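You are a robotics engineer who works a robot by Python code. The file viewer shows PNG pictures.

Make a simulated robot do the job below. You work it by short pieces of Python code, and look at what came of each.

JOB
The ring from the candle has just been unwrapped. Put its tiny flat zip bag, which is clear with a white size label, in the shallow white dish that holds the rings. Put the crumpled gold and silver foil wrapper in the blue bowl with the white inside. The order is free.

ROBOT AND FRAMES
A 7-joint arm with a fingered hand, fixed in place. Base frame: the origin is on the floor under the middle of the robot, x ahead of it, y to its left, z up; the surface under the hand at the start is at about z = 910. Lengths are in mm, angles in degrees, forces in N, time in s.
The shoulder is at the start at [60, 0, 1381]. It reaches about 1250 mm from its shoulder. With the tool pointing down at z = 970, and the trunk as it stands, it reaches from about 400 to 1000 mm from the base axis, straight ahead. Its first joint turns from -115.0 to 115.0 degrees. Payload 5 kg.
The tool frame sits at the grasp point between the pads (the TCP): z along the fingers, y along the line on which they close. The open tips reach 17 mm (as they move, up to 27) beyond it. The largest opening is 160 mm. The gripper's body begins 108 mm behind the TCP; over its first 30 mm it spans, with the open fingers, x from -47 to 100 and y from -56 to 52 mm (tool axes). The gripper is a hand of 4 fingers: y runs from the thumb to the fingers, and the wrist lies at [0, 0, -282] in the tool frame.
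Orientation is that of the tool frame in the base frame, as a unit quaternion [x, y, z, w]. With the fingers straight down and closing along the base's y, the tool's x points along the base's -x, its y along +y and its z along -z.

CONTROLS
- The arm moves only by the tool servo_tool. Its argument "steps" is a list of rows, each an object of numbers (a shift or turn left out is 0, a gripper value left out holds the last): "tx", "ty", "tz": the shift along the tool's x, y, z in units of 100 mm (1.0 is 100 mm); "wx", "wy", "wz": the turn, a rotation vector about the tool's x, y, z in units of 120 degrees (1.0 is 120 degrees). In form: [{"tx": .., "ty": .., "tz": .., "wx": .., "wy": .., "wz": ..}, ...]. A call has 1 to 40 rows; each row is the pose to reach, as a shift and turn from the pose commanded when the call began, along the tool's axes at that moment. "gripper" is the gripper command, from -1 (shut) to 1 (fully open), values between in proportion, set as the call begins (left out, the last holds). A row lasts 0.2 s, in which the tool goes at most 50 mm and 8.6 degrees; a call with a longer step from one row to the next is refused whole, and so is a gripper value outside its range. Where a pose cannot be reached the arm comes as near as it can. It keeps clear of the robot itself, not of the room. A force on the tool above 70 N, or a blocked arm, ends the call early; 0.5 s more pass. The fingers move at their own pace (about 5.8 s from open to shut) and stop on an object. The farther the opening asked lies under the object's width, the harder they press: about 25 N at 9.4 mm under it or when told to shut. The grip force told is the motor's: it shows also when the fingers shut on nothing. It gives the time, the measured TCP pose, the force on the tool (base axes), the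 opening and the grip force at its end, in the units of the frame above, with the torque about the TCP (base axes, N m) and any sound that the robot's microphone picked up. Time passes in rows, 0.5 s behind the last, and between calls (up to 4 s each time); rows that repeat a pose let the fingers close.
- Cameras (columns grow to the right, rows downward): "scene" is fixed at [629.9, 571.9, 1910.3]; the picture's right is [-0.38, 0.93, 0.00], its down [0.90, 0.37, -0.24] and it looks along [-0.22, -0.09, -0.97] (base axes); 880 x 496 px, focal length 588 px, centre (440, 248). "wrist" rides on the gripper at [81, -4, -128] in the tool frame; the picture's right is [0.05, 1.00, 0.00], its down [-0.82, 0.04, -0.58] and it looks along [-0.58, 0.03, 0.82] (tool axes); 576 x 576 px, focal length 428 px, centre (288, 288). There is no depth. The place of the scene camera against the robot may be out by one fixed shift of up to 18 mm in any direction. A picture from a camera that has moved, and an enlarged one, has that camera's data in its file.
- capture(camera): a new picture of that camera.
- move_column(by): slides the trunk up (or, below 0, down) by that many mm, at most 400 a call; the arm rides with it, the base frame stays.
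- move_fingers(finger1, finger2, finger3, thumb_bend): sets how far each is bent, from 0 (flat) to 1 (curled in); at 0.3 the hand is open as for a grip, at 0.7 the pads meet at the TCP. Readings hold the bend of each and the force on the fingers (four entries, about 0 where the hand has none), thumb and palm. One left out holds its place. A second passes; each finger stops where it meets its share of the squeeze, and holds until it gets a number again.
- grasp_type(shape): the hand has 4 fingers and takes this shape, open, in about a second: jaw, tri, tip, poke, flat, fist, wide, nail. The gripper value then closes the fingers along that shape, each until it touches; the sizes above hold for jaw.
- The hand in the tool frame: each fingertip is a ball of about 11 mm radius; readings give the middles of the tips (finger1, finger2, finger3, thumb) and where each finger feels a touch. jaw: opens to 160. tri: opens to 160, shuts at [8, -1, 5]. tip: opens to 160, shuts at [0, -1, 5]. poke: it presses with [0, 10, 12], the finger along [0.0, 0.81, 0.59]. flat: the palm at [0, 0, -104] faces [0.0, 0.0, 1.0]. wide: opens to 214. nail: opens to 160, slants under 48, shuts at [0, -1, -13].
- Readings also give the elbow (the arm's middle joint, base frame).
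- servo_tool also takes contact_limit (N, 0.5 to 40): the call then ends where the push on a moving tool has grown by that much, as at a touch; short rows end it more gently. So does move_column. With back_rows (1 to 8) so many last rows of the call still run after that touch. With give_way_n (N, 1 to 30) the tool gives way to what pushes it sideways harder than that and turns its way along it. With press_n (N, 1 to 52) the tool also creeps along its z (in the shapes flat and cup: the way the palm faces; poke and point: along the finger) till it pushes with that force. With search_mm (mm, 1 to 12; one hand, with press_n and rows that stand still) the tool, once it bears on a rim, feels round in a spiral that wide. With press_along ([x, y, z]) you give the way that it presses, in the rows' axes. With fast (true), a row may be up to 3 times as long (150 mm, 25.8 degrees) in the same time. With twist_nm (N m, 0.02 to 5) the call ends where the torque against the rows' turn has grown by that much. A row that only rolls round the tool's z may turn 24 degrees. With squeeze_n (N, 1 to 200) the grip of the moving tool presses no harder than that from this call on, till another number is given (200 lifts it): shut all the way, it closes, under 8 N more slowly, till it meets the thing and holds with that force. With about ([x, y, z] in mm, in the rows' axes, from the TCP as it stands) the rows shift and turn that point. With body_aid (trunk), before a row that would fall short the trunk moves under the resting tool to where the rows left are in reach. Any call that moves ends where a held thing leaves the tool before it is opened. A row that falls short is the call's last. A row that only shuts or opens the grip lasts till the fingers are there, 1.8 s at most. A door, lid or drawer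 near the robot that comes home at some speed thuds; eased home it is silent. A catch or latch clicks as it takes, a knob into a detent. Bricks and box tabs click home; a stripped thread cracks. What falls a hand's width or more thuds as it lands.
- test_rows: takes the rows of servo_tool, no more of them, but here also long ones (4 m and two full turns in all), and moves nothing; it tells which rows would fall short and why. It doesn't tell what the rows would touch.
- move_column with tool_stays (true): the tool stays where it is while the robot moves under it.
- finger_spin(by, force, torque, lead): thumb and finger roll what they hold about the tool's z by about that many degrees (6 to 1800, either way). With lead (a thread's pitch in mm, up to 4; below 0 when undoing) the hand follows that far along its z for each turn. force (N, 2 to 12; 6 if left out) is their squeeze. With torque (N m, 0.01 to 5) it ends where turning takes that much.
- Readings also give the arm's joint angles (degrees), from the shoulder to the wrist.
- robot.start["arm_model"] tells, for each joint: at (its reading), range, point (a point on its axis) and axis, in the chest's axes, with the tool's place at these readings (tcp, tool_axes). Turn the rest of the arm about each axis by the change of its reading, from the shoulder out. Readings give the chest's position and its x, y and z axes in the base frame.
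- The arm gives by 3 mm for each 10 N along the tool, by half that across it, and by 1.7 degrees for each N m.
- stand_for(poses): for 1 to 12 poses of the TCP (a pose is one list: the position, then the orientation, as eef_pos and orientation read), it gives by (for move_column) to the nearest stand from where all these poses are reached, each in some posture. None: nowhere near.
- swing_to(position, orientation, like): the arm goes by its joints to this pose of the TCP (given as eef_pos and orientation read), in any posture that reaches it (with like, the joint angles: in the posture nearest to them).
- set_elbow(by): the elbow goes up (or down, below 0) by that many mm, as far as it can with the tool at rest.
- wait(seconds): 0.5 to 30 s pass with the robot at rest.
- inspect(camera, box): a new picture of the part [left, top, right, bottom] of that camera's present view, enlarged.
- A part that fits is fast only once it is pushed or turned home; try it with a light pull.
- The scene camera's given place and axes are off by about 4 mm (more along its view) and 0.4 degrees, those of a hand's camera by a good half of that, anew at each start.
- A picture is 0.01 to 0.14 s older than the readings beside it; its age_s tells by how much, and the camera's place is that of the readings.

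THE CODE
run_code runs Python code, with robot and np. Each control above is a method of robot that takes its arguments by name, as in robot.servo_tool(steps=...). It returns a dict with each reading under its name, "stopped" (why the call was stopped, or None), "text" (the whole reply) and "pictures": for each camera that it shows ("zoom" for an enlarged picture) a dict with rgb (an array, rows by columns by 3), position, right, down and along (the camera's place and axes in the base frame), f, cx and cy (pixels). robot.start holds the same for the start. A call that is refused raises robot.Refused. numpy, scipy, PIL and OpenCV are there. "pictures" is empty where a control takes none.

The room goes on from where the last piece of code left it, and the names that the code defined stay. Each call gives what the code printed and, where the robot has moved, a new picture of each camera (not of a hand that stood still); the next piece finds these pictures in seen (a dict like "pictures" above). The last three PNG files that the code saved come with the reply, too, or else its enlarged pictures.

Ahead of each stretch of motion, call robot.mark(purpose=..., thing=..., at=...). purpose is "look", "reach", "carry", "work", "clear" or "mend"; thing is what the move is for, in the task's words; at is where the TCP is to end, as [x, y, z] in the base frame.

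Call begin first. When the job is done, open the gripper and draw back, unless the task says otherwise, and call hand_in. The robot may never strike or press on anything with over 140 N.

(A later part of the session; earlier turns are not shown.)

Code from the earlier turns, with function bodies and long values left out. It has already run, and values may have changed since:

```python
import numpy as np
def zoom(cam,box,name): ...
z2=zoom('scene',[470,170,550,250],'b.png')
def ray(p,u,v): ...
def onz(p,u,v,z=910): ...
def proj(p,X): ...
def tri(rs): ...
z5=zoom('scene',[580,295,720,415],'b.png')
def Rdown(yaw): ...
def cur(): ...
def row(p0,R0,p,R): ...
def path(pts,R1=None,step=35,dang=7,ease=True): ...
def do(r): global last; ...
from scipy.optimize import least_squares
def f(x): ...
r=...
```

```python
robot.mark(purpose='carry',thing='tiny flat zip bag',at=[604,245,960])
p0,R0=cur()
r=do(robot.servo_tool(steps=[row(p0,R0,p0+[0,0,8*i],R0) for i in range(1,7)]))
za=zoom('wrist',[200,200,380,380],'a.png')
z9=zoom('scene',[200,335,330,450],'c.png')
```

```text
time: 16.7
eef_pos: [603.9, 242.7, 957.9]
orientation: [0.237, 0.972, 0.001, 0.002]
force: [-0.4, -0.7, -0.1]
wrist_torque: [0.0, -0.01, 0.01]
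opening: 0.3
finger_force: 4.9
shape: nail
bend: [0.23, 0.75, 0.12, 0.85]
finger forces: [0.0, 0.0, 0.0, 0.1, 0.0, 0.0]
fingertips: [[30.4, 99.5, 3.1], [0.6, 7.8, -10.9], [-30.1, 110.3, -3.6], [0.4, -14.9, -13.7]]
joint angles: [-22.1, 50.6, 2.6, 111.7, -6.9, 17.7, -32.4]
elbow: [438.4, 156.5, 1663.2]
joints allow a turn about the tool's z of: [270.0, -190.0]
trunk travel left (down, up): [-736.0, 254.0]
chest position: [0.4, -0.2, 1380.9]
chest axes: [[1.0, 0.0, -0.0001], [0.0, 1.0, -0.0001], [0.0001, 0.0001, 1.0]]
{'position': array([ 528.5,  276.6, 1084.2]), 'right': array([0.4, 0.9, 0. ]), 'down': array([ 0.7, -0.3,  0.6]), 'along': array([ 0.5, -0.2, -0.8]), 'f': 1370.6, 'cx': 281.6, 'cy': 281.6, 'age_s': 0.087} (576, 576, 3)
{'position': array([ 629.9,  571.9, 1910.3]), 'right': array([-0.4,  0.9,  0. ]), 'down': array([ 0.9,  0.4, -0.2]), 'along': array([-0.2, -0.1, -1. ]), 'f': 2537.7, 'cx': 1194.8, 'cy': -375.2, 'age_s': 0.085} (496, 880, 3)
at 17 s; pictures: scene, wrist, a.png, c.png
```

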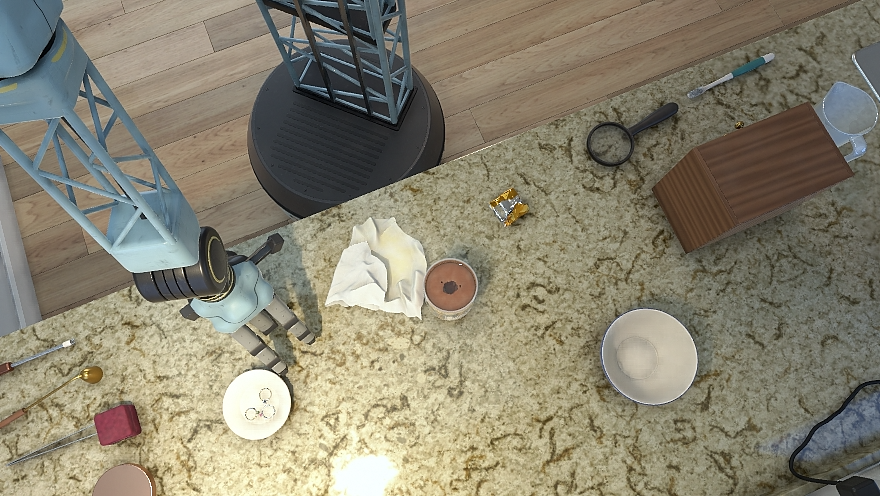

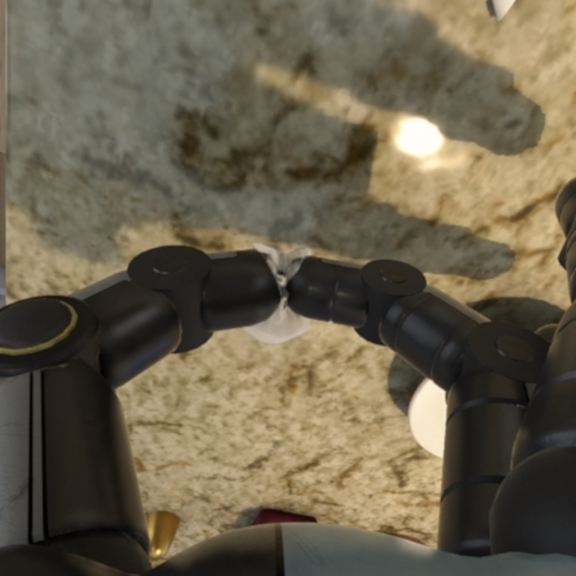

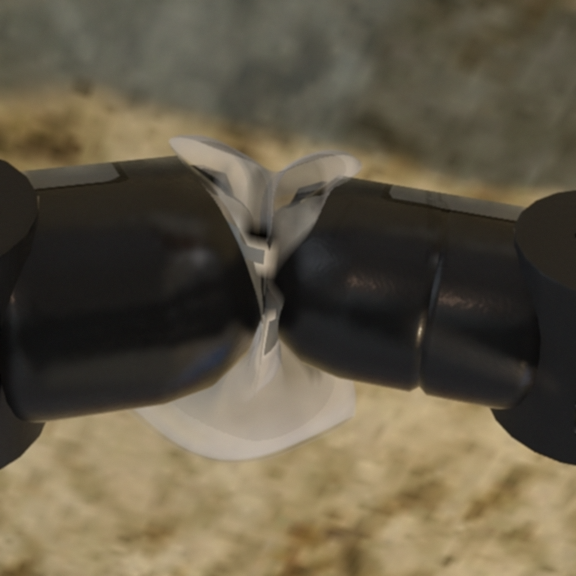

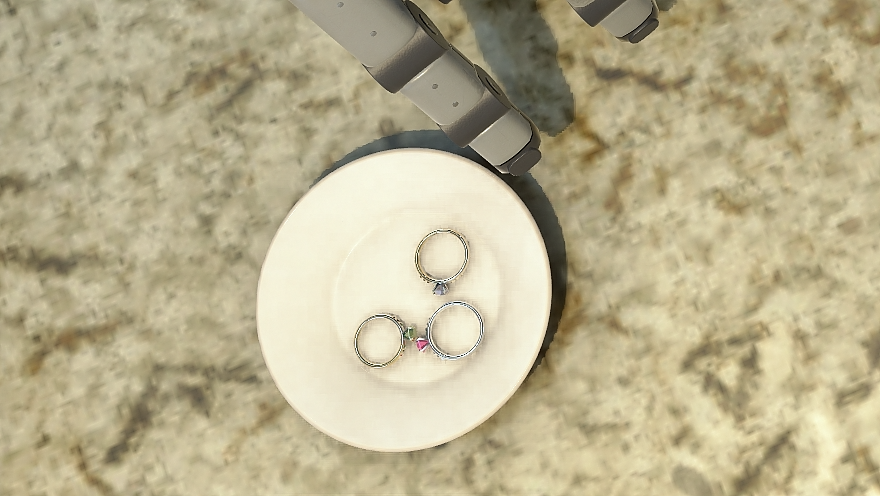

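```python
robot.mark(purpose='carry',thing='tiny flat zip bag',at=[746,302,932])
rows=path([[670,269,972],[744,301,966],[746,302,940]],Rdown(-27.5),step=24)
r=do(robot.servo_tool(steps=rows))
za=zoom('wrist',[120,120,470,470],'a.png')
```

```text
time: 19.0
eef_pos: [745.8, 304.4, 938.7]
orientation: [0.236, 0.972, -0.001, -0.001]
force: [0.2, -0.6, 0.1]
wrist_torque: [0.0, -0.02, 0.0]
opening: 0.3
finger_force: 5.2
shape: nail
bend: [0.23, 0.75, 0.12, 0.85]
finger forces: [0.0, 0.1, 0.0, 0.0, 0.0, 0.1]
fingertips: [[30.4, 99.5, 3.1], [0.6, 7.8, -10.9], [-30.1, 110.3, -3.6], [0.4, -14.9, -13.7]]
joint angles: [-21.1, 61.7, 4.3, 84.7, -7.0, 34.0, -33.7]
elbow: [489.9, 169.0, 1581.9]
joints allow a turn about the tool's z of: [250.0, -170.0]
trunk travel left (down, up): [-736.0, 254.0]
chest position: [0.3, -0.1, 1381.0]
chest axes: [[1.0, 0.0, -0.0001], [0.0, 1.0, -0.0002], [0.0001, 0.0002, 1.0]]
{'position': array([ 671.8,  338.1, 1066.5]), 'right': array([ 0.4,  0.9, -0. ]), 'down': array([ 0.7, -0.3,  0.6]), 'along': array([ 0.5, -0.2, -0.8]), 'f': 704.9, 'cx': 276.5, 'cy': 276.5, 'age_s': 0.105} (576, 576, 3)
at 19 s; pictures: scene, wrist, a.png
```

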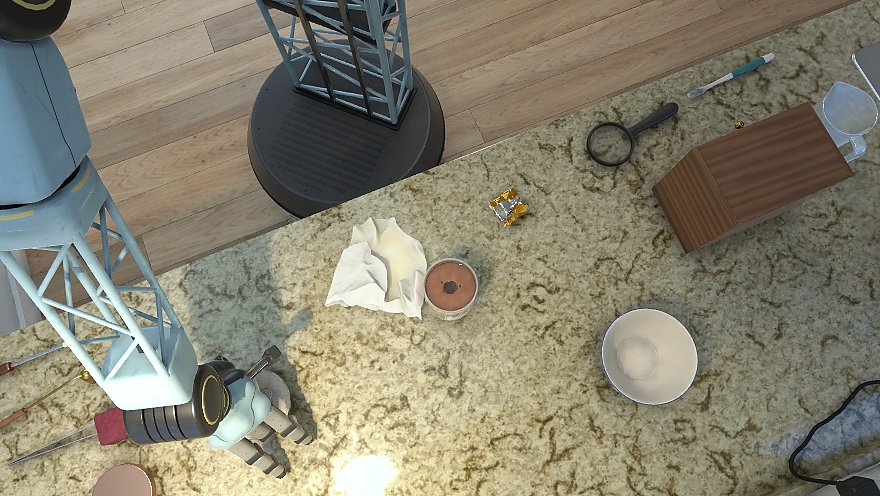

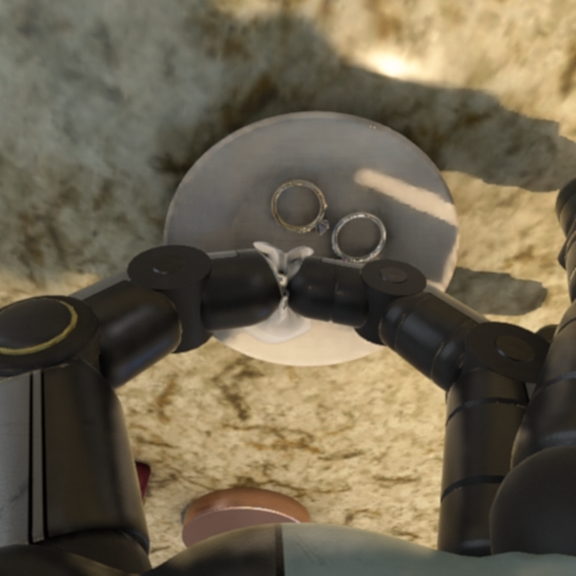

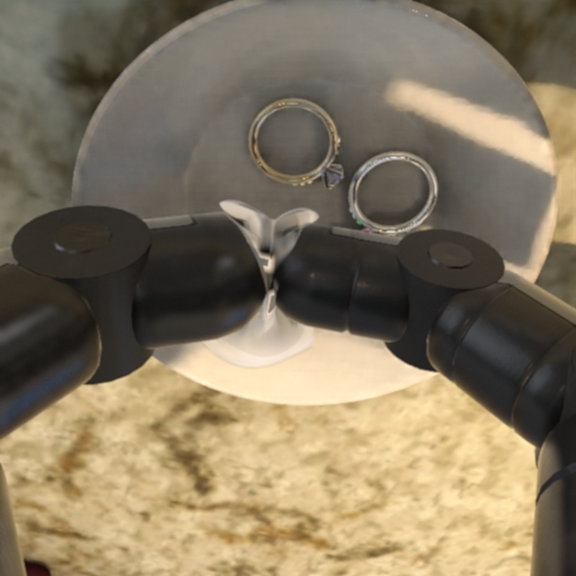

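```python
r=do(robot.servo_tool(steps=[dict(tz=.04),dict(tz=.08)],contact_limit=3))
robot.mark(purpose='clear',thing='tiny flat zip bag',at=[746,304,931])
r=do(robot.servo_tool(steps=[{}],gripper=-1+2*42/160,squeeze_n=200))
za=zoom('wrist',[120,120,470,470],'a.png')
```

```text
time: 19.8
eef_pos: [745.5, 304.0, 930.7]
orientation: [0.236, 0.972, -0.001, -0.001]
force: [-0.1, 1.4, -0.3]
wrist_torque: [-0.02, 0.04, -0.01]
opening: 0.3
finger_force: 5.4
shape: nail
bend: [0.23, 0.75, 0.12, 0.85]
finger forces: [0.0, 0.0, 0.0, 0.0, 0.0, 0.0]
fingertips: [[30.4, 99.5, 3.1], [0.6, 7.8, -10.9], [-30.1, 110.3, -3.6], [0.4, -14.9, -13.7]]
joint angles: [-21.1, 62.3, 4.2, 84.6, -7.1, 33.5, -33.7]
elbow: [489.4, 168.1, 1575.2]
joints allow a turn about the tool's z of: [250.0, -170.0]
trunk travel left (down, up): [-736.0, 254.0]
chest position: [0.3, -0.1, 1380.9]
chest axes: [[1.0, 0.0, -0.0001], [0.0, 1.0, -0.0002], [0.0001, 0.0002, 1.0]]
time: 21.1
eef_pos: [745.7, 304.1, 931.0]
orientation: [0.236, 0.972, -0.001, -0.001]
force: [-0.1, -0.5, -0.5]
mean force: [-0.04, -0.13, 0.1]
wrist_torque: [0.0, -0.04, -0.01]
opening: 40.1
finger_force: 0.1
shape: nail
bend: [0.02, 0.64, 0.02, 0.5]
finger forces: [0.0, 0.1, 0.1, 0.0, 0.1, 0.0]
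fingertips: [[29.7, 124.1, -15.3], [0.5, 30.6, -10.5], [-29.5, 123.7, -15.3], [-0.1, -34.0, -13.9]]
joint angles: [-21.1, 62.3, 4.2, 84.6, -7.1, 33.5, -33.7]
elbow: [489.4, 168.1, 1575.2]
joints allow a turn about the tool's z of: [250.0, -170.0]
trunk travel left (down, up): [-736.0, 254.0]
chest position: [0.4, -0.1, 1380.9]
chest axes: [[1.0, 0.0, -0.0001], [0.0, 1.0, -0.0002], [0.0001, 0.0002, 1.0]]
{'position': array([ 671.4,  338.6, 1059.4]), 'right': array([ 0.4,  0.9, -0. ]), 'down': array([ 0.7, -0.3,  0.6]), 'along': array([ 0.5, -0.2, -0.8]), 'f': 704.9, 'cx': 276.5, 'cy': 276.5, 'age_s': 0.089} (576, 576, 3)
at 21 s; pictures: scene, wrist, a.png
```

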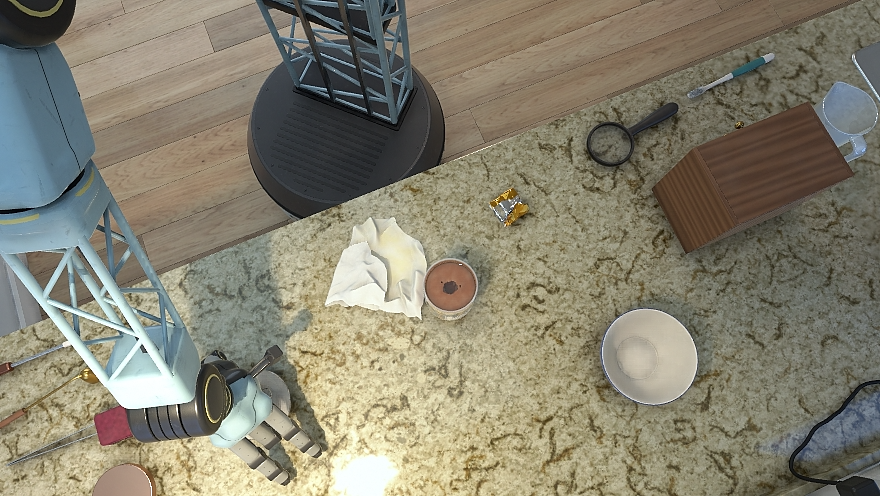

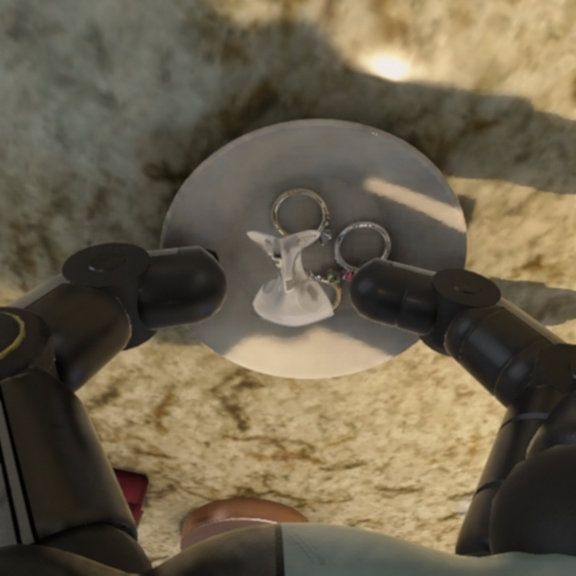

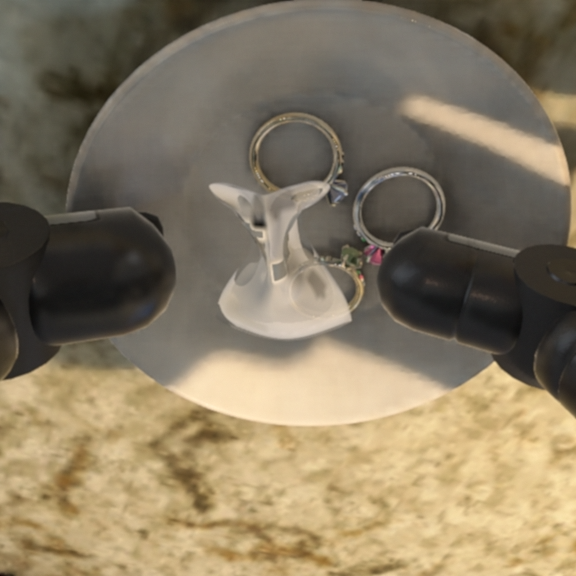

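```python
zc=zoom('scene',[320,180,540,330],'a.png')
off=np.array([-2.5,7.5,0])
for z in (960,970,980,990):
    print(z,onz(z5,437,255,z)+off, np.linalg.norm(onz(z5,420,54,z)-onz(z5,455,457,z)))
print('bowl floor',onz(z5,388,260,914)+off,np.linalg.norm(onz(z5,380,172,914)-onz(z5,396,348,914)))
S=seen['scene']
print('candle',onz(S,451,285,990)+off,'glass',onz(S,610,143,915)+off,'box',onz(S,686,253,910)+off,onz(S,654,188,910)+off,'tissue',onz(S,378,268,940)+off)
print(robot.stand_for(poses=[[283,569,925,*Rdown(-32).as_quat()],[475,860,980,*Rdown(-32).as_quat()]])['text'])
```

```text
{'position': array([ 629.9,  571.9, 1910.3]), 'right': array([-0.4,  0.9,  0. ]), 'down': array([ 0.9,  0.4, -0.2]), 'along': array([-0.2, -0.1, -1. ]), 'f': 1945.6, 'cx': 473.1, 'cy': 224.9, 'age_s': 0.088} (496, 880, 3)
960 [446.4 865.1 960. ] 152.9034770391353
970 [448.3 862.1 970. ] 151.29447486046396
980 [450.2 859.1 980. ] 149.6854726817928
990 [452.1 856.1 990. ] 148.07647050312133
bowl floor [447.  861.3 914. ] 69.92918176282718
candle [464.  531.3 990. ] glass [ 96.9 697.3 915. ] box [241.4 886.1 910. ] [147.3 798.5 910. ] tissue [474.8 404.  940. ]
by: None
at 21 s; pictures: scene, wrist, a.png
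```

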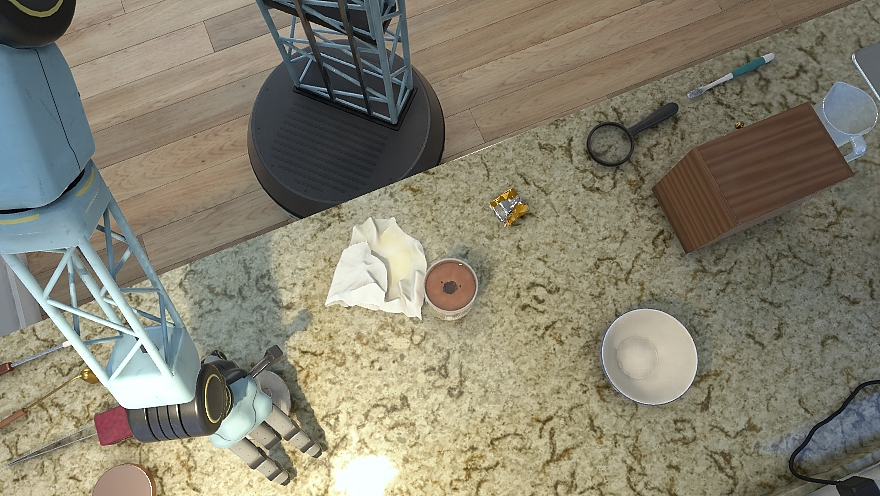

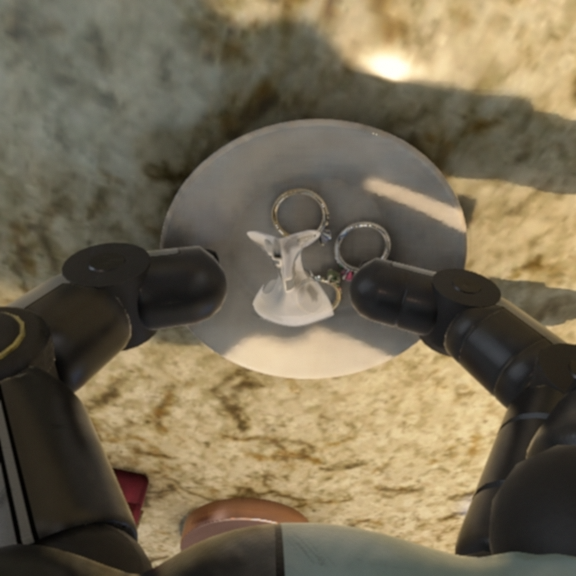

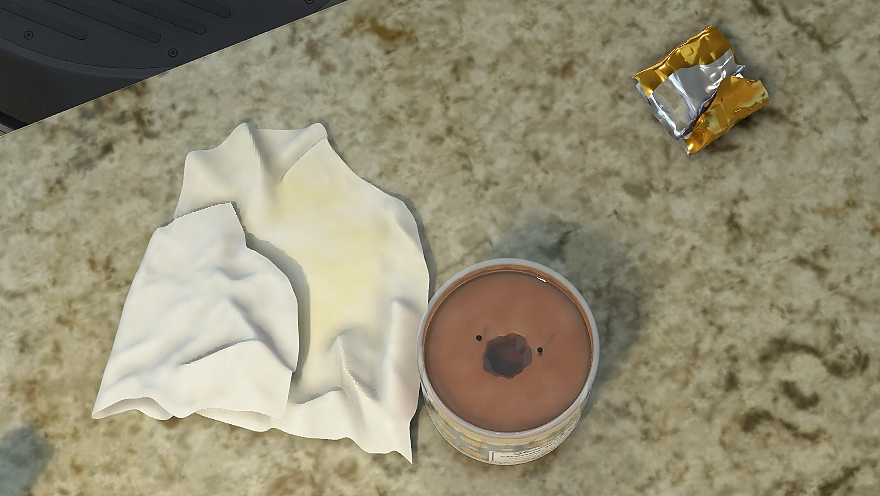

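```python
def pose(p,R): return [float(x) for x in [*p,*R.as_quat()]]
p0,R0=cur()
for p in ([283,569,925],[448,862,960],[448,862,1020],[440,845,975]):
  for yaw in (-32,58):
    print(p,yaw,robot.stand_for(poses=[pose(p,Rdown(yaw))])['text'],'|',robot.test_rows(steps=[row(p0,R0,[283,569,1080],Rdown(yaw)),row(p0,R0,p,Rdown(yaw))])['text'])
```

```text
[283, 569, 925] -32 by: 0.0 | every row is in reach
fingertips at the last pose, as now bent (base frame): [[324.0, 691.0, 940.0], [300.0, 596.0, 936.0], [375.0, 659.0, 940.0], [265.0, 541.0, 939.0]]
[283, 569, 925] 58 by: 0.0 | every row is in reach
fingertips at the last pose, as now bent (base frame): [[163.0, 610.0, 939.0], [257.0, 586.0, 935.0], [195.0, 661.0, 939.0], [312.0, 552.0, 939.0]]
[448, 862, 960] -32 by: None | every row is in reach
fingertips at the last pose, as now bent (base frame): [[490.0, 983.0, 975.0], [466.0, 889.0, 971.0], [541.0, 951.0, 975.0], [431.0, 834.0, 974.0]]
[448, 862, 960] 58 by: None | every row is in reach
fingertips at the last pose, as now bent (base frame): [[329.0, 903.0, 974.0], [423.0, 879.0, 971.0], [361.0, 954.0, 974.0], [478.0, 844.0, 974.0]]
[448, 862, 1020] -32 by: None | every row is in reach
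fingertips at the last pose, as now bent (base frame): [[490.0, 983.0, 1035.0], [466.0, 889.0, 1031.0], [541.0, 951.0, 1035.0], [431.0, 834.0, 1034.0]]
[448, 862, 1020] 58 by: None | every row is in reach
fingertips at the last pose, as now bent (base frame): [[329.0, 903.0, 1034.0], [423.0, 879.0, 1031.0], [360.0, 954.0, 1034.0], [478.0, 844.0, 1034.0]]
[440, 845, 975] -32 by: None | every row is in reach
fingertips at the last pose, as now bent (base frame): [[482.0, 966.0, 990.0], [458.0, 872.0, 986.0], [533.0, 934.0, 990.0], [423.0, 817.0, 989.0]]
[440, 845, 975] 58 by: None | every row is in reach
fingertips at the last pose, as now bent (base frame): [[320.0, 886.0, 989.0], [415.0, 862.0, 986.0], [352.0, 937.0, 989.0], [470.0, 827.0, 989.0]]
at 21 s; pictures: scene, wrist
```

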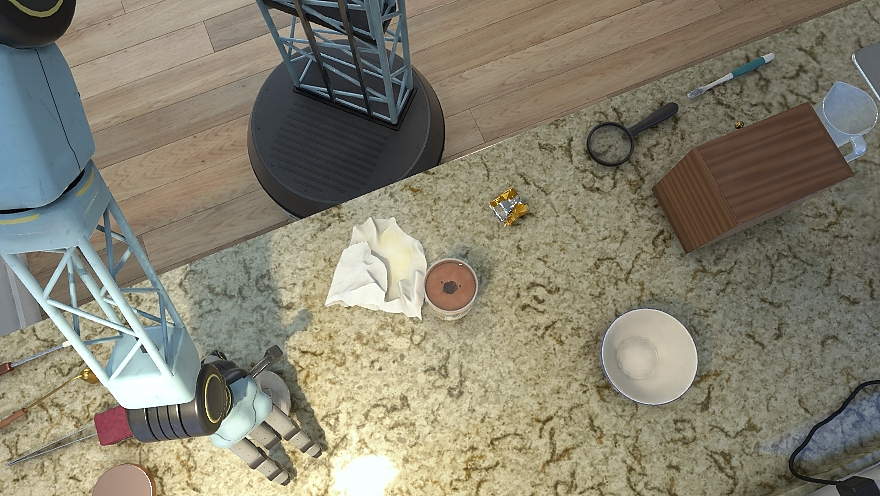

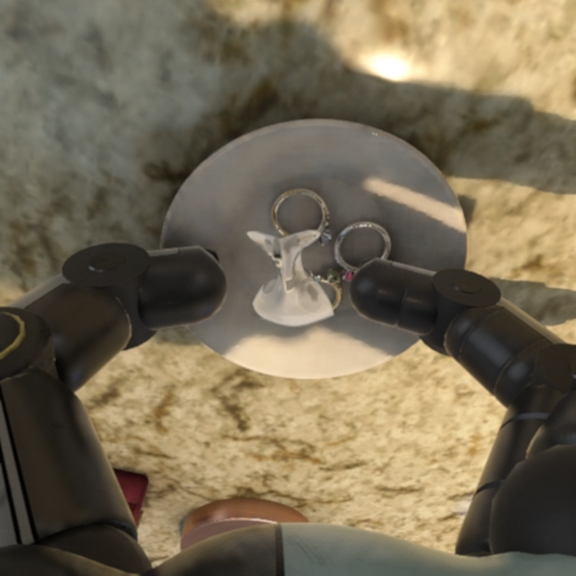

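```python
robot.mark(purpose='clear',thing='tiny flat zip bag',at=[725,315,1020])
r=do(robot.servo_tool(steps=path([[745,304,985],[725,315,1020]],step=30)))
Wd=r['pictures'].get('wrist')
robot.mark(purpose='reach',thing='crumpled gold and silver foil wrapper',at=[283,569,930])
last=robot.grasp_type(shape='tip')
rows=path([[620,360,1085],[400,470,1090],[290,562,1065],[283,569,995]],Rdown(-32),step=45)
r=do(robot.servo_tool(steps=rows,gripper=-1+2*76/160))
za=zoom('wrist',[190,70,390,270],'a.png')
z9=zoom('scene',[200,335,330,450],'c.png')
```

```text
time: 22.4
eef_pos: [723.9, 316.1, 1020.0]
orientation: [0.236, 0.972, -0.001, 0.0]
force: [0.5, 0.3, 0.5]
wrist_torque: [0.0, -0.03, -0.01]
opening: 40.6
finger_force: 0.1
shape: nail
bend: [0.02, 0.64, 0.02, 0.5]
finger forces: [0.0, 0.0, 0.0, 0.0, 0.0, 0.0]
fingertips: [[29.7, 124.1, -15.3], [0.5, 30.6, -10.5], [-30.4, 124.5, -15.3], [-0.1, -34.0, -13.9]]
joint angles: [-22.1, 53.3, 4.9, 90.2, -6.8, 36.8, -32.2]
elbow: [452.0, 164.8, 1645.9]
joints allow a turn about the tool's z of: [250.0, -180.0]
trunk travel left (down, up): [-736.0, 254.0]
chest position: [0.2, -0.2, 1380.9]
chest axes: [[1.0, 0.0, 0.0], [0.0, 1.0, -0.0002], [0.0, 0.0002, 1.0]]
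time: 27.3
eef_pos: [282.4, 569.2, 992.5]
orientation: [0.278, 0.961, 0.001, 0.001]
force: [-0.3, 0.4, 0.7]
wrist_torque: [0.02, 0.01, -0.01]
opening: 75.8
finger_force: 0.1
shape: tip
bend: [0.03, 0.51, 0.02, 0.51]
finger forces: [0.1, 0.1, 0.1, 0.1, 0.0, 0.0]
fingertips: [[29.6, 122.0, -13.5], [-0.6, 48.1, 6.0], [-29.0, 121.8, -13.5], [0.2, -51.6, 2.9]]
joint angles: [-68.0, 47.6, 0.8, 110.2, -1.8, 22.1, 12.6]
elbow: [207.7, 370.7, 1683.5]
joints allow a turn about the tool's z of: [210.0, -240.0]
trunk travel left (down, up): [-736.0, 254.0]
chest position: [-0.1, -0.3, 1380.7]
chest axes: [[1.0, 0.0001, 0.0002], [-0.0001, 1.0, -0.0001], [-0.0002, 0.0001, 1.0]]
{'position': array([ 211. ,  609.8, 1122.1]), 'right': array([0.5, 0.9, 0. ]), 'down': array([ 0.7, -0.4,  0.6]), 'along': array([ 0.5, -0.3, -0.8]), 'f': 1233.5, 'cx': 282.2, 'cy': 627.8, 'age_s': 0.092} (576, 576, 3)
{'position': array([ 629.9,  571.9, 1910.3]), 'right': array([-0.4,  0.9,  0. ]), 'down': array([ 0.9,  0.4, -0.2]), 'along': array([-0.2, -0.1, -1. ]), 'f': 2537.7, 'cx': 1194.8, 'cy': -375.2, 'age_s': 0.091} (496, 880, 3)
at 27 s; pictures: scene, wrist, a.png, c.png
```

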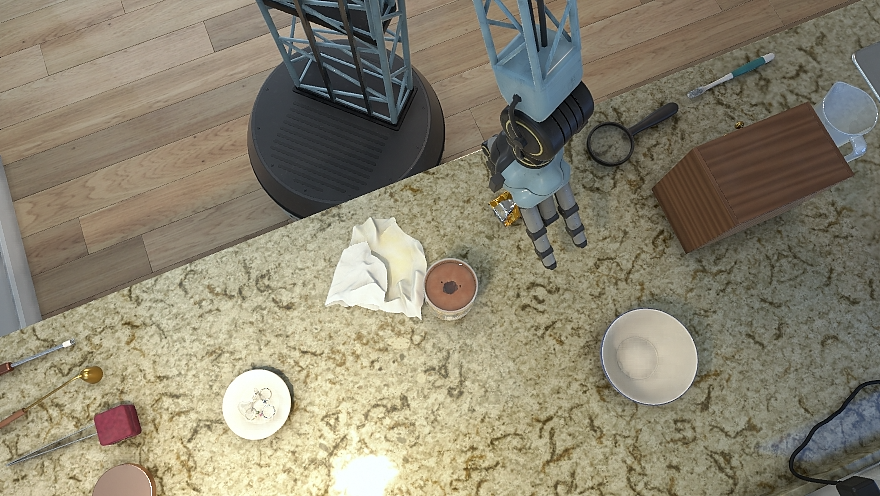

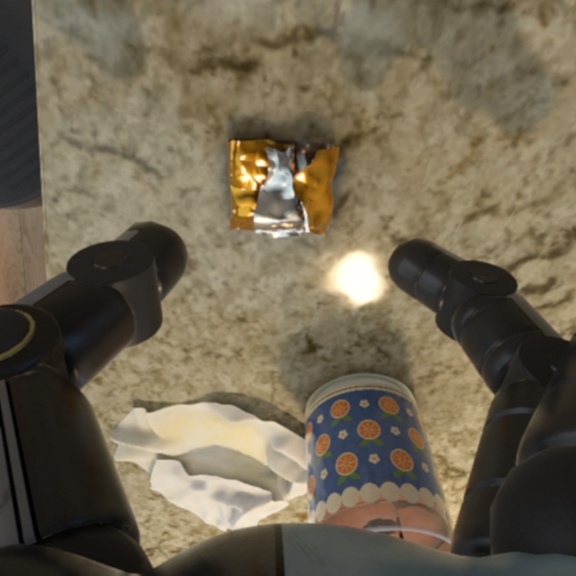

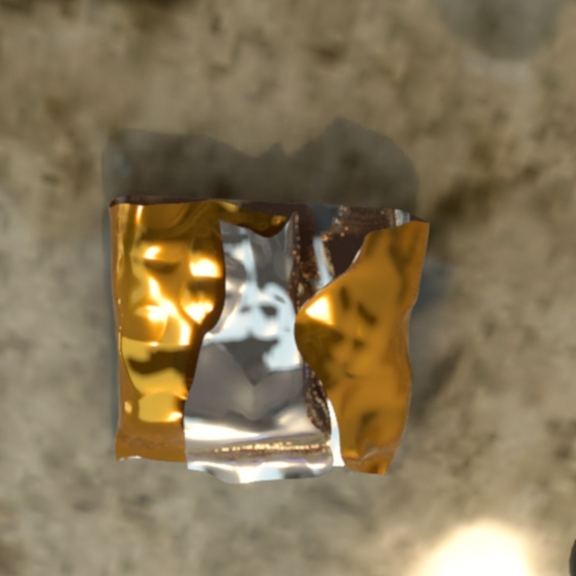

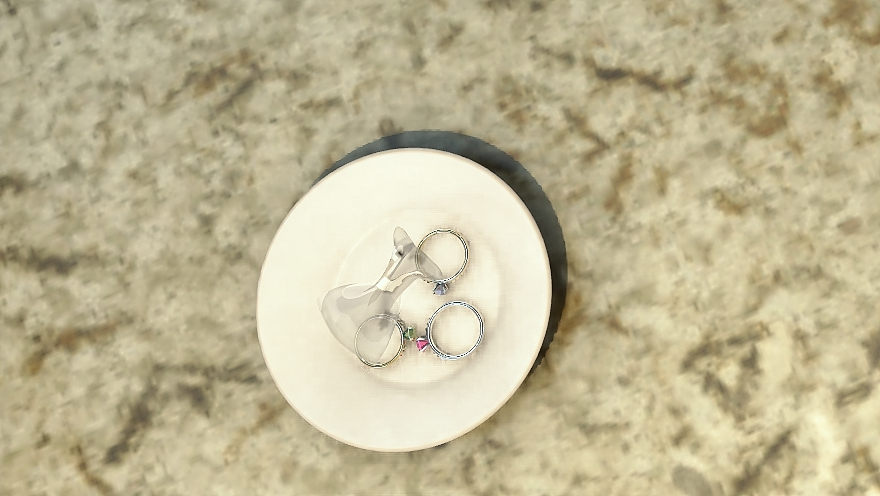

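```python
z2c=dict(z2);z2c['position']=z2['position']+np.array([-1.5,9.0,0])
prs=[((303,210),(116,459)),((452,109),(110,203)),((560,245),(429,222)),((412,354),(386,474)),((489,152),(219,220)),((335,243),(186,440)),((516,187),(296,212)),((472,213),(296,318)),((543,211),(368,232))]
for a,b in prs: print(tri([ray(z2c,*a),ray(za,*b)]))
for z in (912,918,924):
  C=np.array([onz(za,*b,z) for a,b in prs[:4]]);print(z,C.mean(0),np.linalg.norm(C-np.roll(C,1,0),axis=1))
p,R=cur();print(R.inv().apply(C-p))
```

```text
(array([290.6, 532.7, 916.4]), [np.float64(2.3151273945154607), np.float64(2.3151273945156743)])
(array([249.3, 561.1, 926. ]), [np.float64(2.834604681472792), np.float64(2.83460468147304)])
(array([276.3, 603.4, 924.5]), [np.float64(2.843669263224671), np.float64(2.8436692632241694)])
(array([318.7, 575.8, 914.8]), [np.float64(3.1582539077310914), np.float64(3.1582539077310745)])
(array([258.9, 575.3, 929.1]), [np.float64(2.8434721711185627), np.float64(2.8434721711186364)])
(array([295.2, 544.7, 912.2]), [np.float64(2.159816073957311), np.float64(2.1598160739571526)])
(array([264.6, 585.9, 925.2]), [np.float64(2.9274826346536127), np.float64(2.927482634653539)])
(array([278.3, 577.6, 929.6]), [np.float64(2.33290428380519), np.float64(2.3329042838054335)])
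(array([270.9, 595.1, 931.5]), [np.float64(3.0992728030426306), np.float64(3.0992728030424095)])
912 [285.5 563.9 912. ] [51.7 48.1 53.9 48.4]
918 [283.4 565.2 918. ] [50.2 46.7 52.3 47. ]
924 [281.3 566.5 924. ] [48.7 45.4 50.8 45.6]
[[-22.8 -28.   68.5]
 [ 22.6 -27.8  68.4]
 [ 22.1  23.   68.5]
 [-23.4  20.7  68.6]]
at 27 s; pictures: none, as the robot has not moved
```

```python
robot.mark(purpose='reach',thing='crumpled gold and silver foil wrapper',at=[280.5,563.8,928])
r=do(robot.servo_tool(steps=path([[280.5,563.8,960],[280.5,563.8,928]],Rdown(-32),step=6,ease=False),contact_limit=3))
za=zoom('wrist',[140,120,440,420],'a.png')
```

```text
time: 30.3
eef_pos: [281.8, 564.9, 931.5]
orientation: [0.273, 0.962, -0.001, 0.001]
force: [0.2, -0.8, -0.3]
wrist_torque: [0.02, -0.02, -0.02]
opening: 75.8
finger_force: 0.0
shape: tip
bend: [0.03, 0.51, 0.02, 0.51]
finger forces: [0.0, 0.0, 0.1, 0.1, 0.0, 0.0]
fingertips: [[29.6, 122.0, -13.5], [-0.6, 48.1, 6.0], [-29.0, 121.8, -13.5], [0.2, -51.6, 2.9]]
joint angles: [-67.9, 54.0, 0.7, 108.9, -2.2, 17.1, 12.3]
elbow: [222.1, 398.1, 1641.2]
joints allow a turn about the tool's z of: [210.0, -240.0]
trunk travel left (down, up): [-736.0, 254.0]
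chest position: [0.3, 0.2, 1380.6]
chest axes: [[1.0, 0.0, 0.0], [0.0, 1.0, -0.0004], [0.0, 0.0004, 1.0]]
{'position': array([ 211.5,  603.9, 1059.3]), 'right': array([ 0.5,  0.9, -0. ]), 'down': array([ 0.7, -0.4,  0.6]), 'along': array([ 0.5, -0.3, -0.8]), 'f': 822.4, 'cx': 284.2, 'cy': 322.6, 'age_s': 0.107} (576, 576, 3)
at 30 s; pictures: scene, wrist, a.png
```

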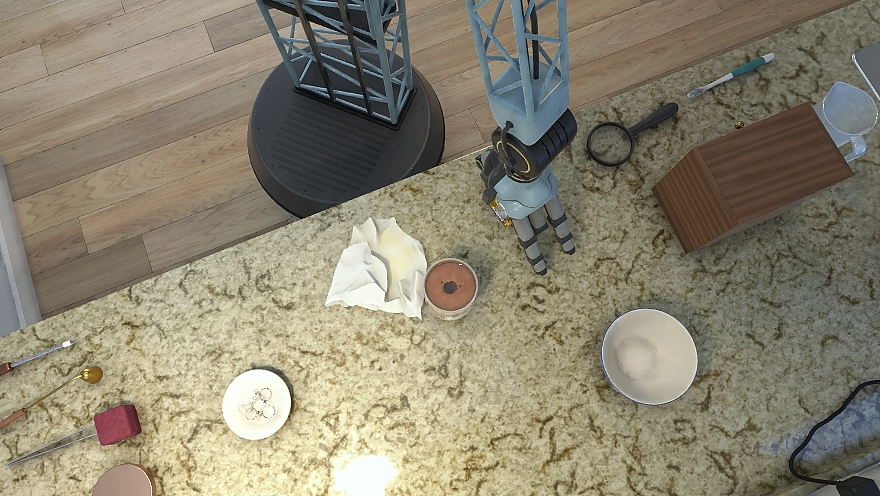

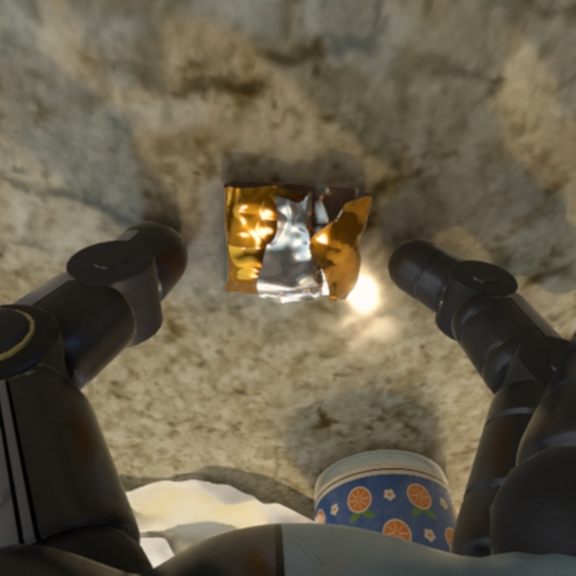

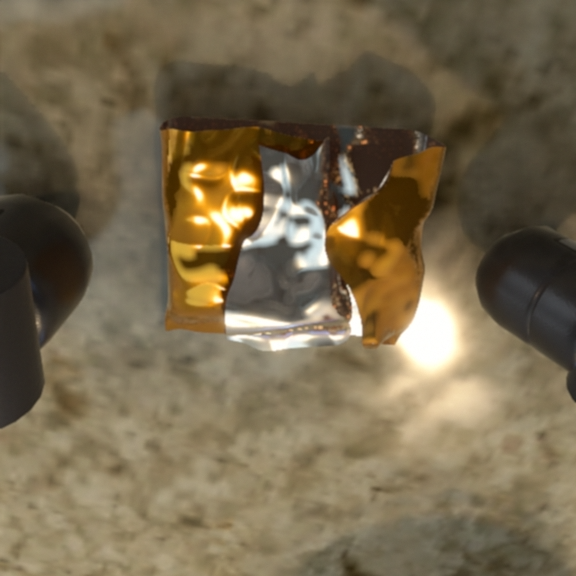

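```python
r=do(robot.servo_tool(steps=[dict(tx=.01,ty=.015,tz=.033)]*8,gripper=-1,squeeze_n=4))
za=zoom('wrist',[140,120,440,420],'a.png')
```

```text
time: 32.4
eef_pos: [281.7, 564.8, 929.5]
orientation: [0.274, 0.962, -0.002, 0.0]
force: [-1.8, -2.2, 5.9]
mean force: [-0.28, -0.68, 5.07]
wrist_torque: [-0.23, 0.16, 0.01]
opening: 32.1
finger_force: 0.0
shape: tip
bend: [0.04, 0.62, 0.04, 0.61]
finger forces: [0.0, 0.0, 0.0, 0.0, 6.0, 0.0]
fingertips: [[30.0, 121.4, -11.3], [0.6, 26.3, 6.2], [-30.7, 120.8, -11.1], [-0.3, -31.3, 5.0]]
touch: [-, -, -, [1.3, -35.0, 19.2]]
joint angles: [-67.9, 54.2, 0.8, 108.4, -2.2, 17.6, 12.3]
elbow: [219.1, 398.8, 1638.6]
joints allow a turn about the tool's z of: [210.0, -240.0]
trunk travel left (down, up): [-736.0, 254.0]
chest position: [0.0, -0.3, 1380.7]
chest axes: [[1.0, 0.0, 0.0001], [0.0, 1.0, 0.0], [-0.0001, 0.0, 1.0]]
{'position': array([ 211.5,  604.9, 1057.1]), 'right': array([ 0.5,  0.9, -0. ]), 'down': array([ 0.7, -0.4,  0.6]), 'along': array([ 0.5, -0.3, -0.8]), 'f': 822.4, 'cx': 284.2, 'cy': 322.6, 'age_s': 0.079} (576, 576, 3)
at 33 s; pictures: scene, wrist, a.png
```

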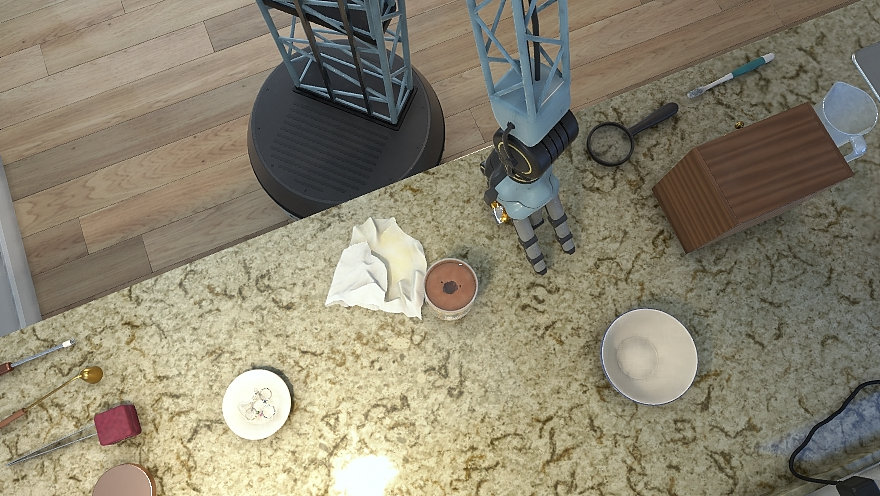

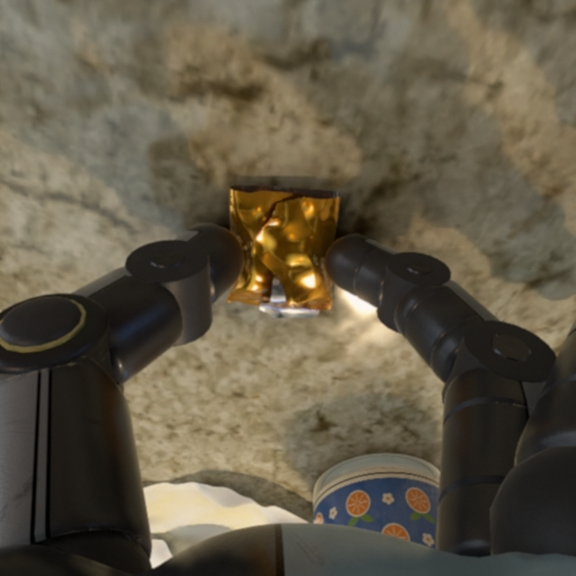

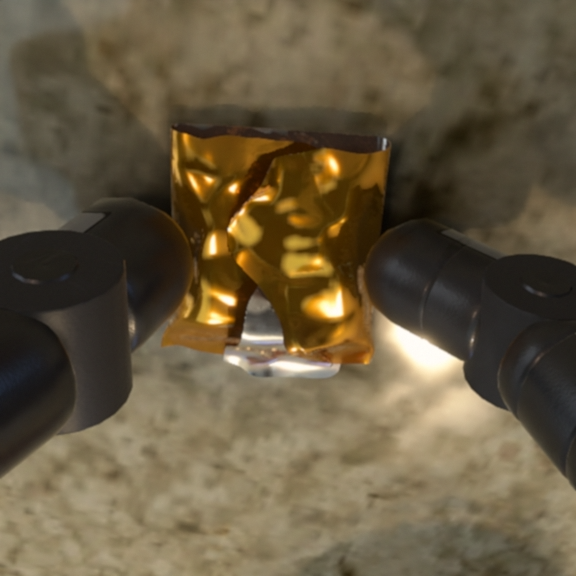

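```python
r=do(robot.servo_tool(steps=[dict(tz=-.015)]*7))
za=zoom('wrist',[140,120,440,420],'a.png')
```

```text
time: 35.5
eef_pos: [281.4, 567.1, 929.4]
orientation: [0.274, 0.962, 0.0, 0.0]
force: [-1.5, -0.5, 3.6]
mean force: [-0.92, -0.17, 3.61]
wrist_torque: [-0.07, 0.11, 0.01]
opening: 0.0
finger_force: 3.3
shape: tip
bend: [0.19, 0.71, 0.12, 0.69]
finger forces: [0.1, 0.0, 0.0, 0.1, 3.4, 0.1]
fingertips: [[30.4, 104.0, -1.2], [-0.2, 6.2, 6.3], [-30.2, 110.3, -3.0], [-0.4, -17.7, 4.7]]
touch: [-, -, -, [0.1, -18.9, 20.3]]
joint angles: [-67.9, 54.1, 0.8, 108.6, -2.2, 17.3, 12.3]
elbow: [221.3, 398.2, 1640.0]
joints allow a turn about the tool's z of: [210.0, -240.0]
trunk travel left (down, up): [-736.0, 254.0]
chest position: [0.1, -0.0, 1380.6]
chest axes: [[1.0, 0.0, 0.0001], [0.0, 1.0, -0.0002], [-0.0001, 0.0002, 1.0]]
{'position': array([ 209.9,  606.3, 1057.8]), 'right': array([0.5, 0.9, 0. ]), 'down': array([ 0.7, -0.4,  0.6]), 'along': array([ 0.5, -0.3, -0.8]), 'f': 822.4, 'cx': 284.2, 'cy': 322.6, 'age_s': 0.097} (576, 576, 3)
at 36 s; pictures: scene, wrist, a.png
```

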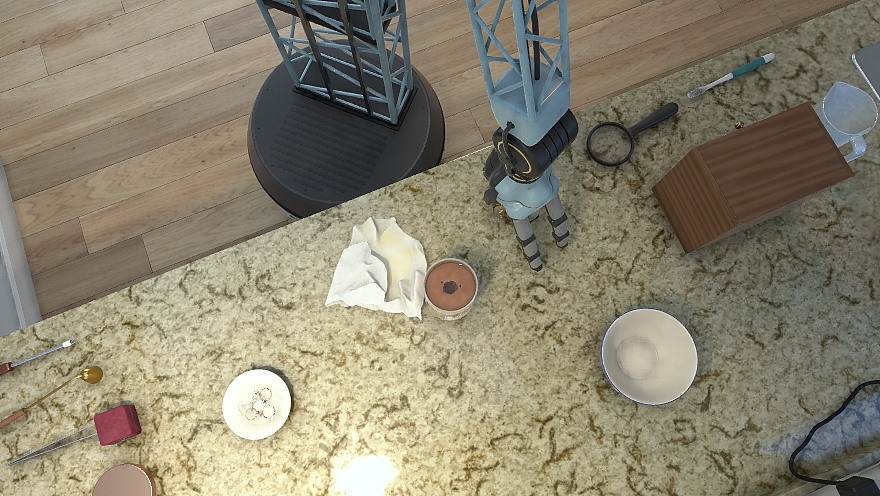

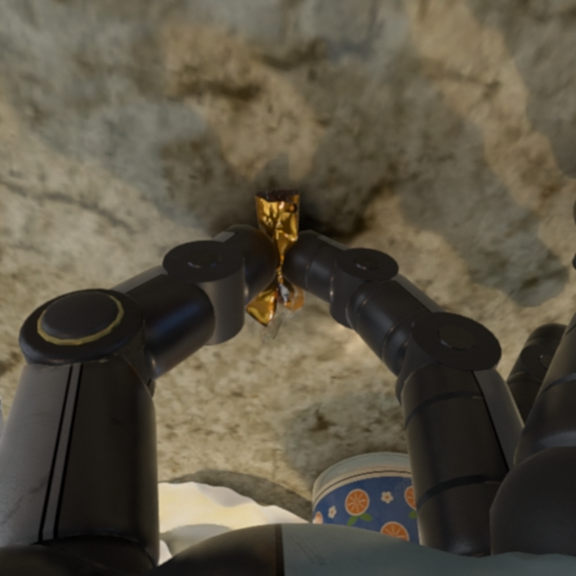

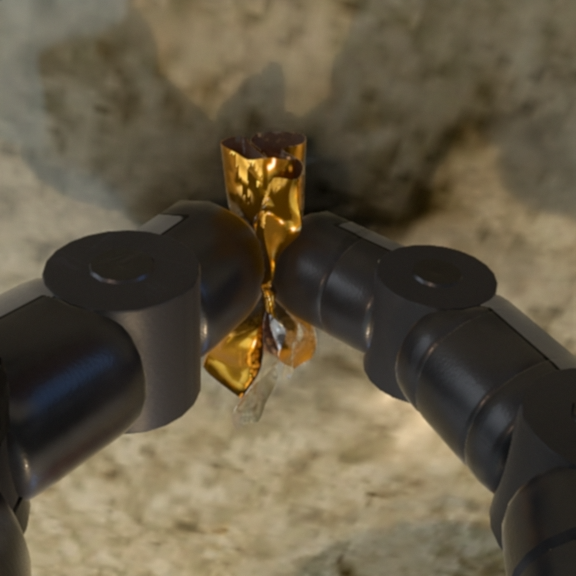

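```python
robot.mark(purpose='carry',thing='crumpled gold and silver foil wrapper',at=[449,863,958])
p0,R0=cur()
rows=path([[281.5,567,1010],[330,660,1050],[435,840,1045],[449,863,1012]],Rdown(-32),step=30)
print(robot.test_rows(steps=rows)['text'])
rows=[row(p0,R0,p0+[0,0,5],R0)]+rows
r=do(robot.servo_tool(steps=rows))
za=zoom('wrist',[100,20,500,420],'a.png')
```

```text
every row is in reach
fingertips at the last pose, as now bent (base frame): [[481.0, 966.0, 1011.0], [454.0, 866.0, 1003.0], [534.0, 938.0, 1013.0], [442.0, 847.0, 1005.0]]
time: 40.8
eef_pos: [451.5, 860.7, 1010.4]
orientation: [0.278, 0.961, -0.003, -0.001]
force: [-0.2, 0.7, -0.5]
wrist_torque: [0.0, -0.02, 0.01]
opening: 0.0
finger_force: 4.2
shape: tip
bend: [0.19, 0.71, 0.12, 0.69]
finger forces: [0.0, 0.0, 0.1, 0.0, 0.1, 0.0]
fingertips: [[30.4, 104.0, -1.2], [-0.2, 6.2, 6.3], [-30.0, 110.4, -2.6], [-0.4, -17.7, 4.7]]
joint angles: [-65.3, 81.1, 1.4, 29.8, -1.5, 69.4, 8.3]
elbow: [271.3, 454.8, 1415.9]
joints allow a turn about the tool's z of: [170.0, -190.0]
trunk travel left (down, up): [-736.0, 254.0]
chest position: [0.2, 0.3, 1380.6]
chest axes: [[1.0, 0.0, 0.0], [0.0, 1.0, -0.0005], [0.0, 0.0005, 1.0]]
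{'position': array([ 379.1,  900.1, 1137.5]), 'right': array([ 0.5,  0.9, -0. ]), 'down': array([ 0.7, -0.4,  0.6]), 'along': array([ 0.5, -0.3, -0.8]), 'f': 616.8, 'cx': 270.7, 'cy': 385.9, 'age_s': 0.09} (576, 576, 3)
at 41 s; pictures: scene, wrist, a.png
```

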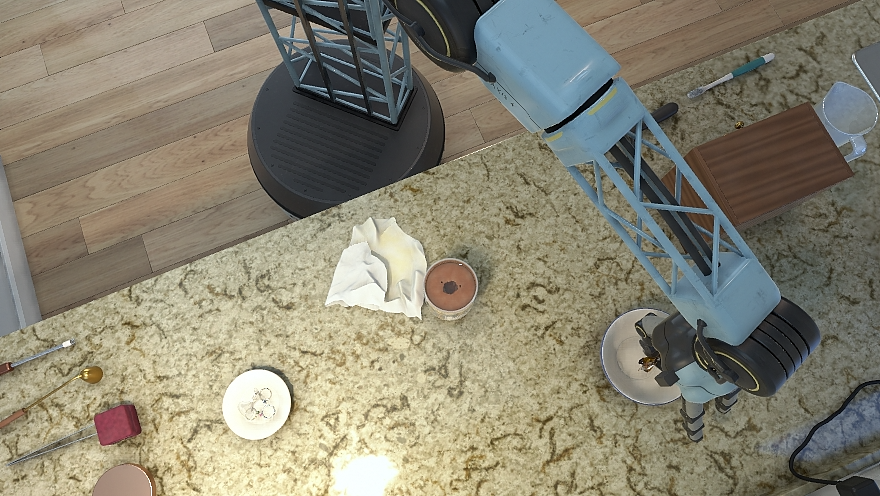

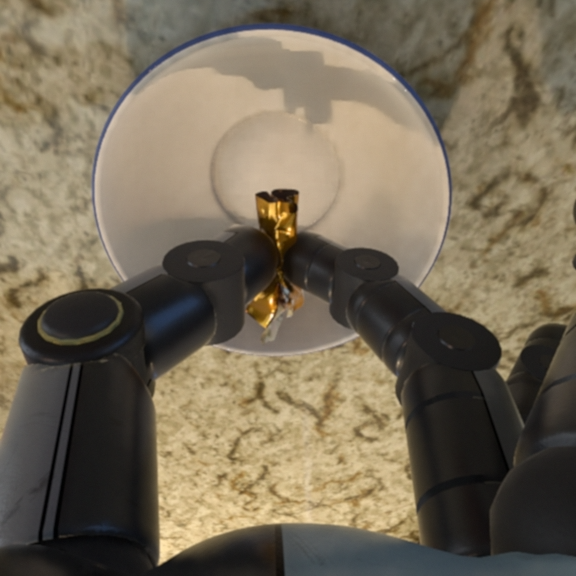

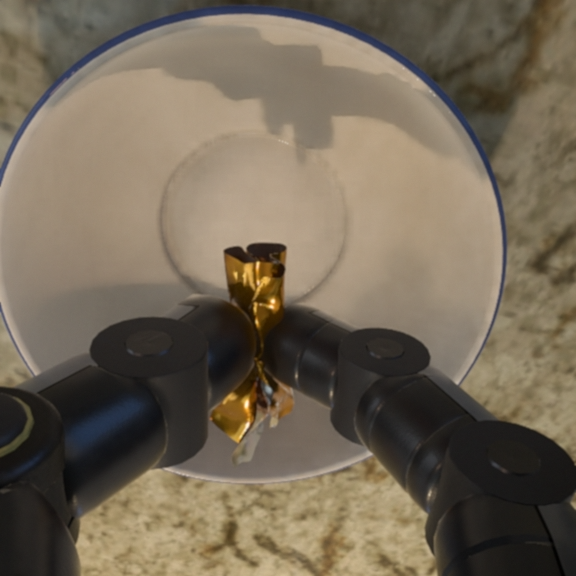

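```python
W=seen['wrist']
pts=[(92,190),(272,23),(452,190),(275,355),(135,80),(400,75),(122,277),(420,287)]
for z in (960,970,975,980,990):
    P=np.array([onz(W,*q,z) for q in pts])[:,:2]
    s=least_squares(lambda x:np.linalg.norm(P-x[:2],axis=1)-x[2],[450,860,75]);print(z,s.x,2*s.x[2],np.linalg.norm(onz(z5,420,54,z)-onz(z5,455,457,z)))
print(onz(W,277,175,914))
```

```text
960 [455.7 848.   80.9] 161.82952003611393 152.9034770391353
970 [451.4 850.9  76.4] 152.71749751190188 151.29447486046396
975 [449.2 852.4  74.1] 148.16148624965163 150.48997377112835
980 [447.1 853.9  71.8] 143.60547498734238 149.6854726817928
990 [442.7 856.8  67.2] 134.49345246247236 148.07647050312133
[448.9 852.8 914. ]
at 41 s; pictures: none, as the robot has not moved
```

```python
robot.mark(purpose='carry',thing='crumpled gold and silver foil wrapper',at=[450,855,953])
r=do(robot.servo_tool(steps=path([[451,855,953]],step=6,ease=False),contact_limit=2.5))
if not r['stopped']:
    robot.mark(purpose='clear',thing='crumpled gold and silver foil wrapper',at=[450,855,953])
    r=do(robot.servo_tool(steps=[{}],gripper=-1+2*36/160,squeeze_n=200))
za=zoom('wrist',[100,60,500,460],'a.png')
```

```text
time: 44.0
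eef_pos: [450.5, 856.7, 953.3]
orientation: [0.278, 0.961, -0.002, 0.0]
force: [0.5, 0.6, -0.4]
wrist_torque: [0.01, -0.01, 0.01]
opening: 0.0
finger_force: 3.4
shape: tip
bend: [0.19, 0.71, 0.12, 0.69]
finger forces: [0.1, 0.0, 0.1, 0.1, 0.0, 0.0]
fingertips: [[30.4, 104.0, -1.2], [-0.2, 6.2, 6.3], [-30.0, 110.4, -2.6], [-0.4, -17.7, 4.7]]
joint angles: [-65.2, 85.6, 1.4, 27.4, -1.6, 67.1, 8.2]
elbow: [270.1, 454.8, 1377.4]
joints allow a turn about the tool's z of: [170.0, -190.0]
trunk travel left (down, up): [-736.0, 254.0]
chest position: [0.2, 0.2, 1380.5]
chest axes: [[1.0, 0.0, 0.0], [0.0, 1.0, -0.0005], [0.0, 0.0005, 1.0]]
time: 45.3
eef_pos: [450.5, 856.7, 953.3]
orientation: [0.278, 0.961, -0.002, 0.0]
force: [-0.8, 0.2, 1.3]
mean force: [-0.15, 0.19, 0.03]
wrist_torque: [0.0, -0.01, 0.01]
opening: 35.8
finger_force: 0.1
shape: tip
bend: [0.01, 0.61, 0.01, 0.61]
finger forces: [0.1, 0.0, 0.1, 0.1, 0.0, 0.0]
fingertips: [[30.5, 124.7, -15.1], [0.3, 28.3, 6.0], [-30.0, 124.3, -13.6], [0.7, -30.9, 3.4]]
joint angles: [-65.2, 85.6, 1.4, 27.5, -1.6, 67.1, 8.3]
elbow: [270.1, 454.8, 1377.4]
joints allow a turn about the tool's z of: [170.0, -190.0]
trunk travel left (down, up): [-736.0, 254.0]
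chest position: [0.3, 0.3, 1380.5]
chest axes: [[1.0, 0.0, -0.0001], [0.0, 1.0, -0.0005], [0.0001, 0.0005, 1.0]]
{'position': array([ 379.,  897., 1080.]), 'right': array([ 0.5,  0.9, -0. ]), 'down': array([ 0.7, -0.4,  0.6]), 'along': array([ 0.5, -0.3, -0.8]), 'f': 616.8, 'cx': 270.7, 'cy': 328.3, 'age_s': 0.082} (576, 576, 3)
at 45 s; pictures: scene, wrist, a.png
```

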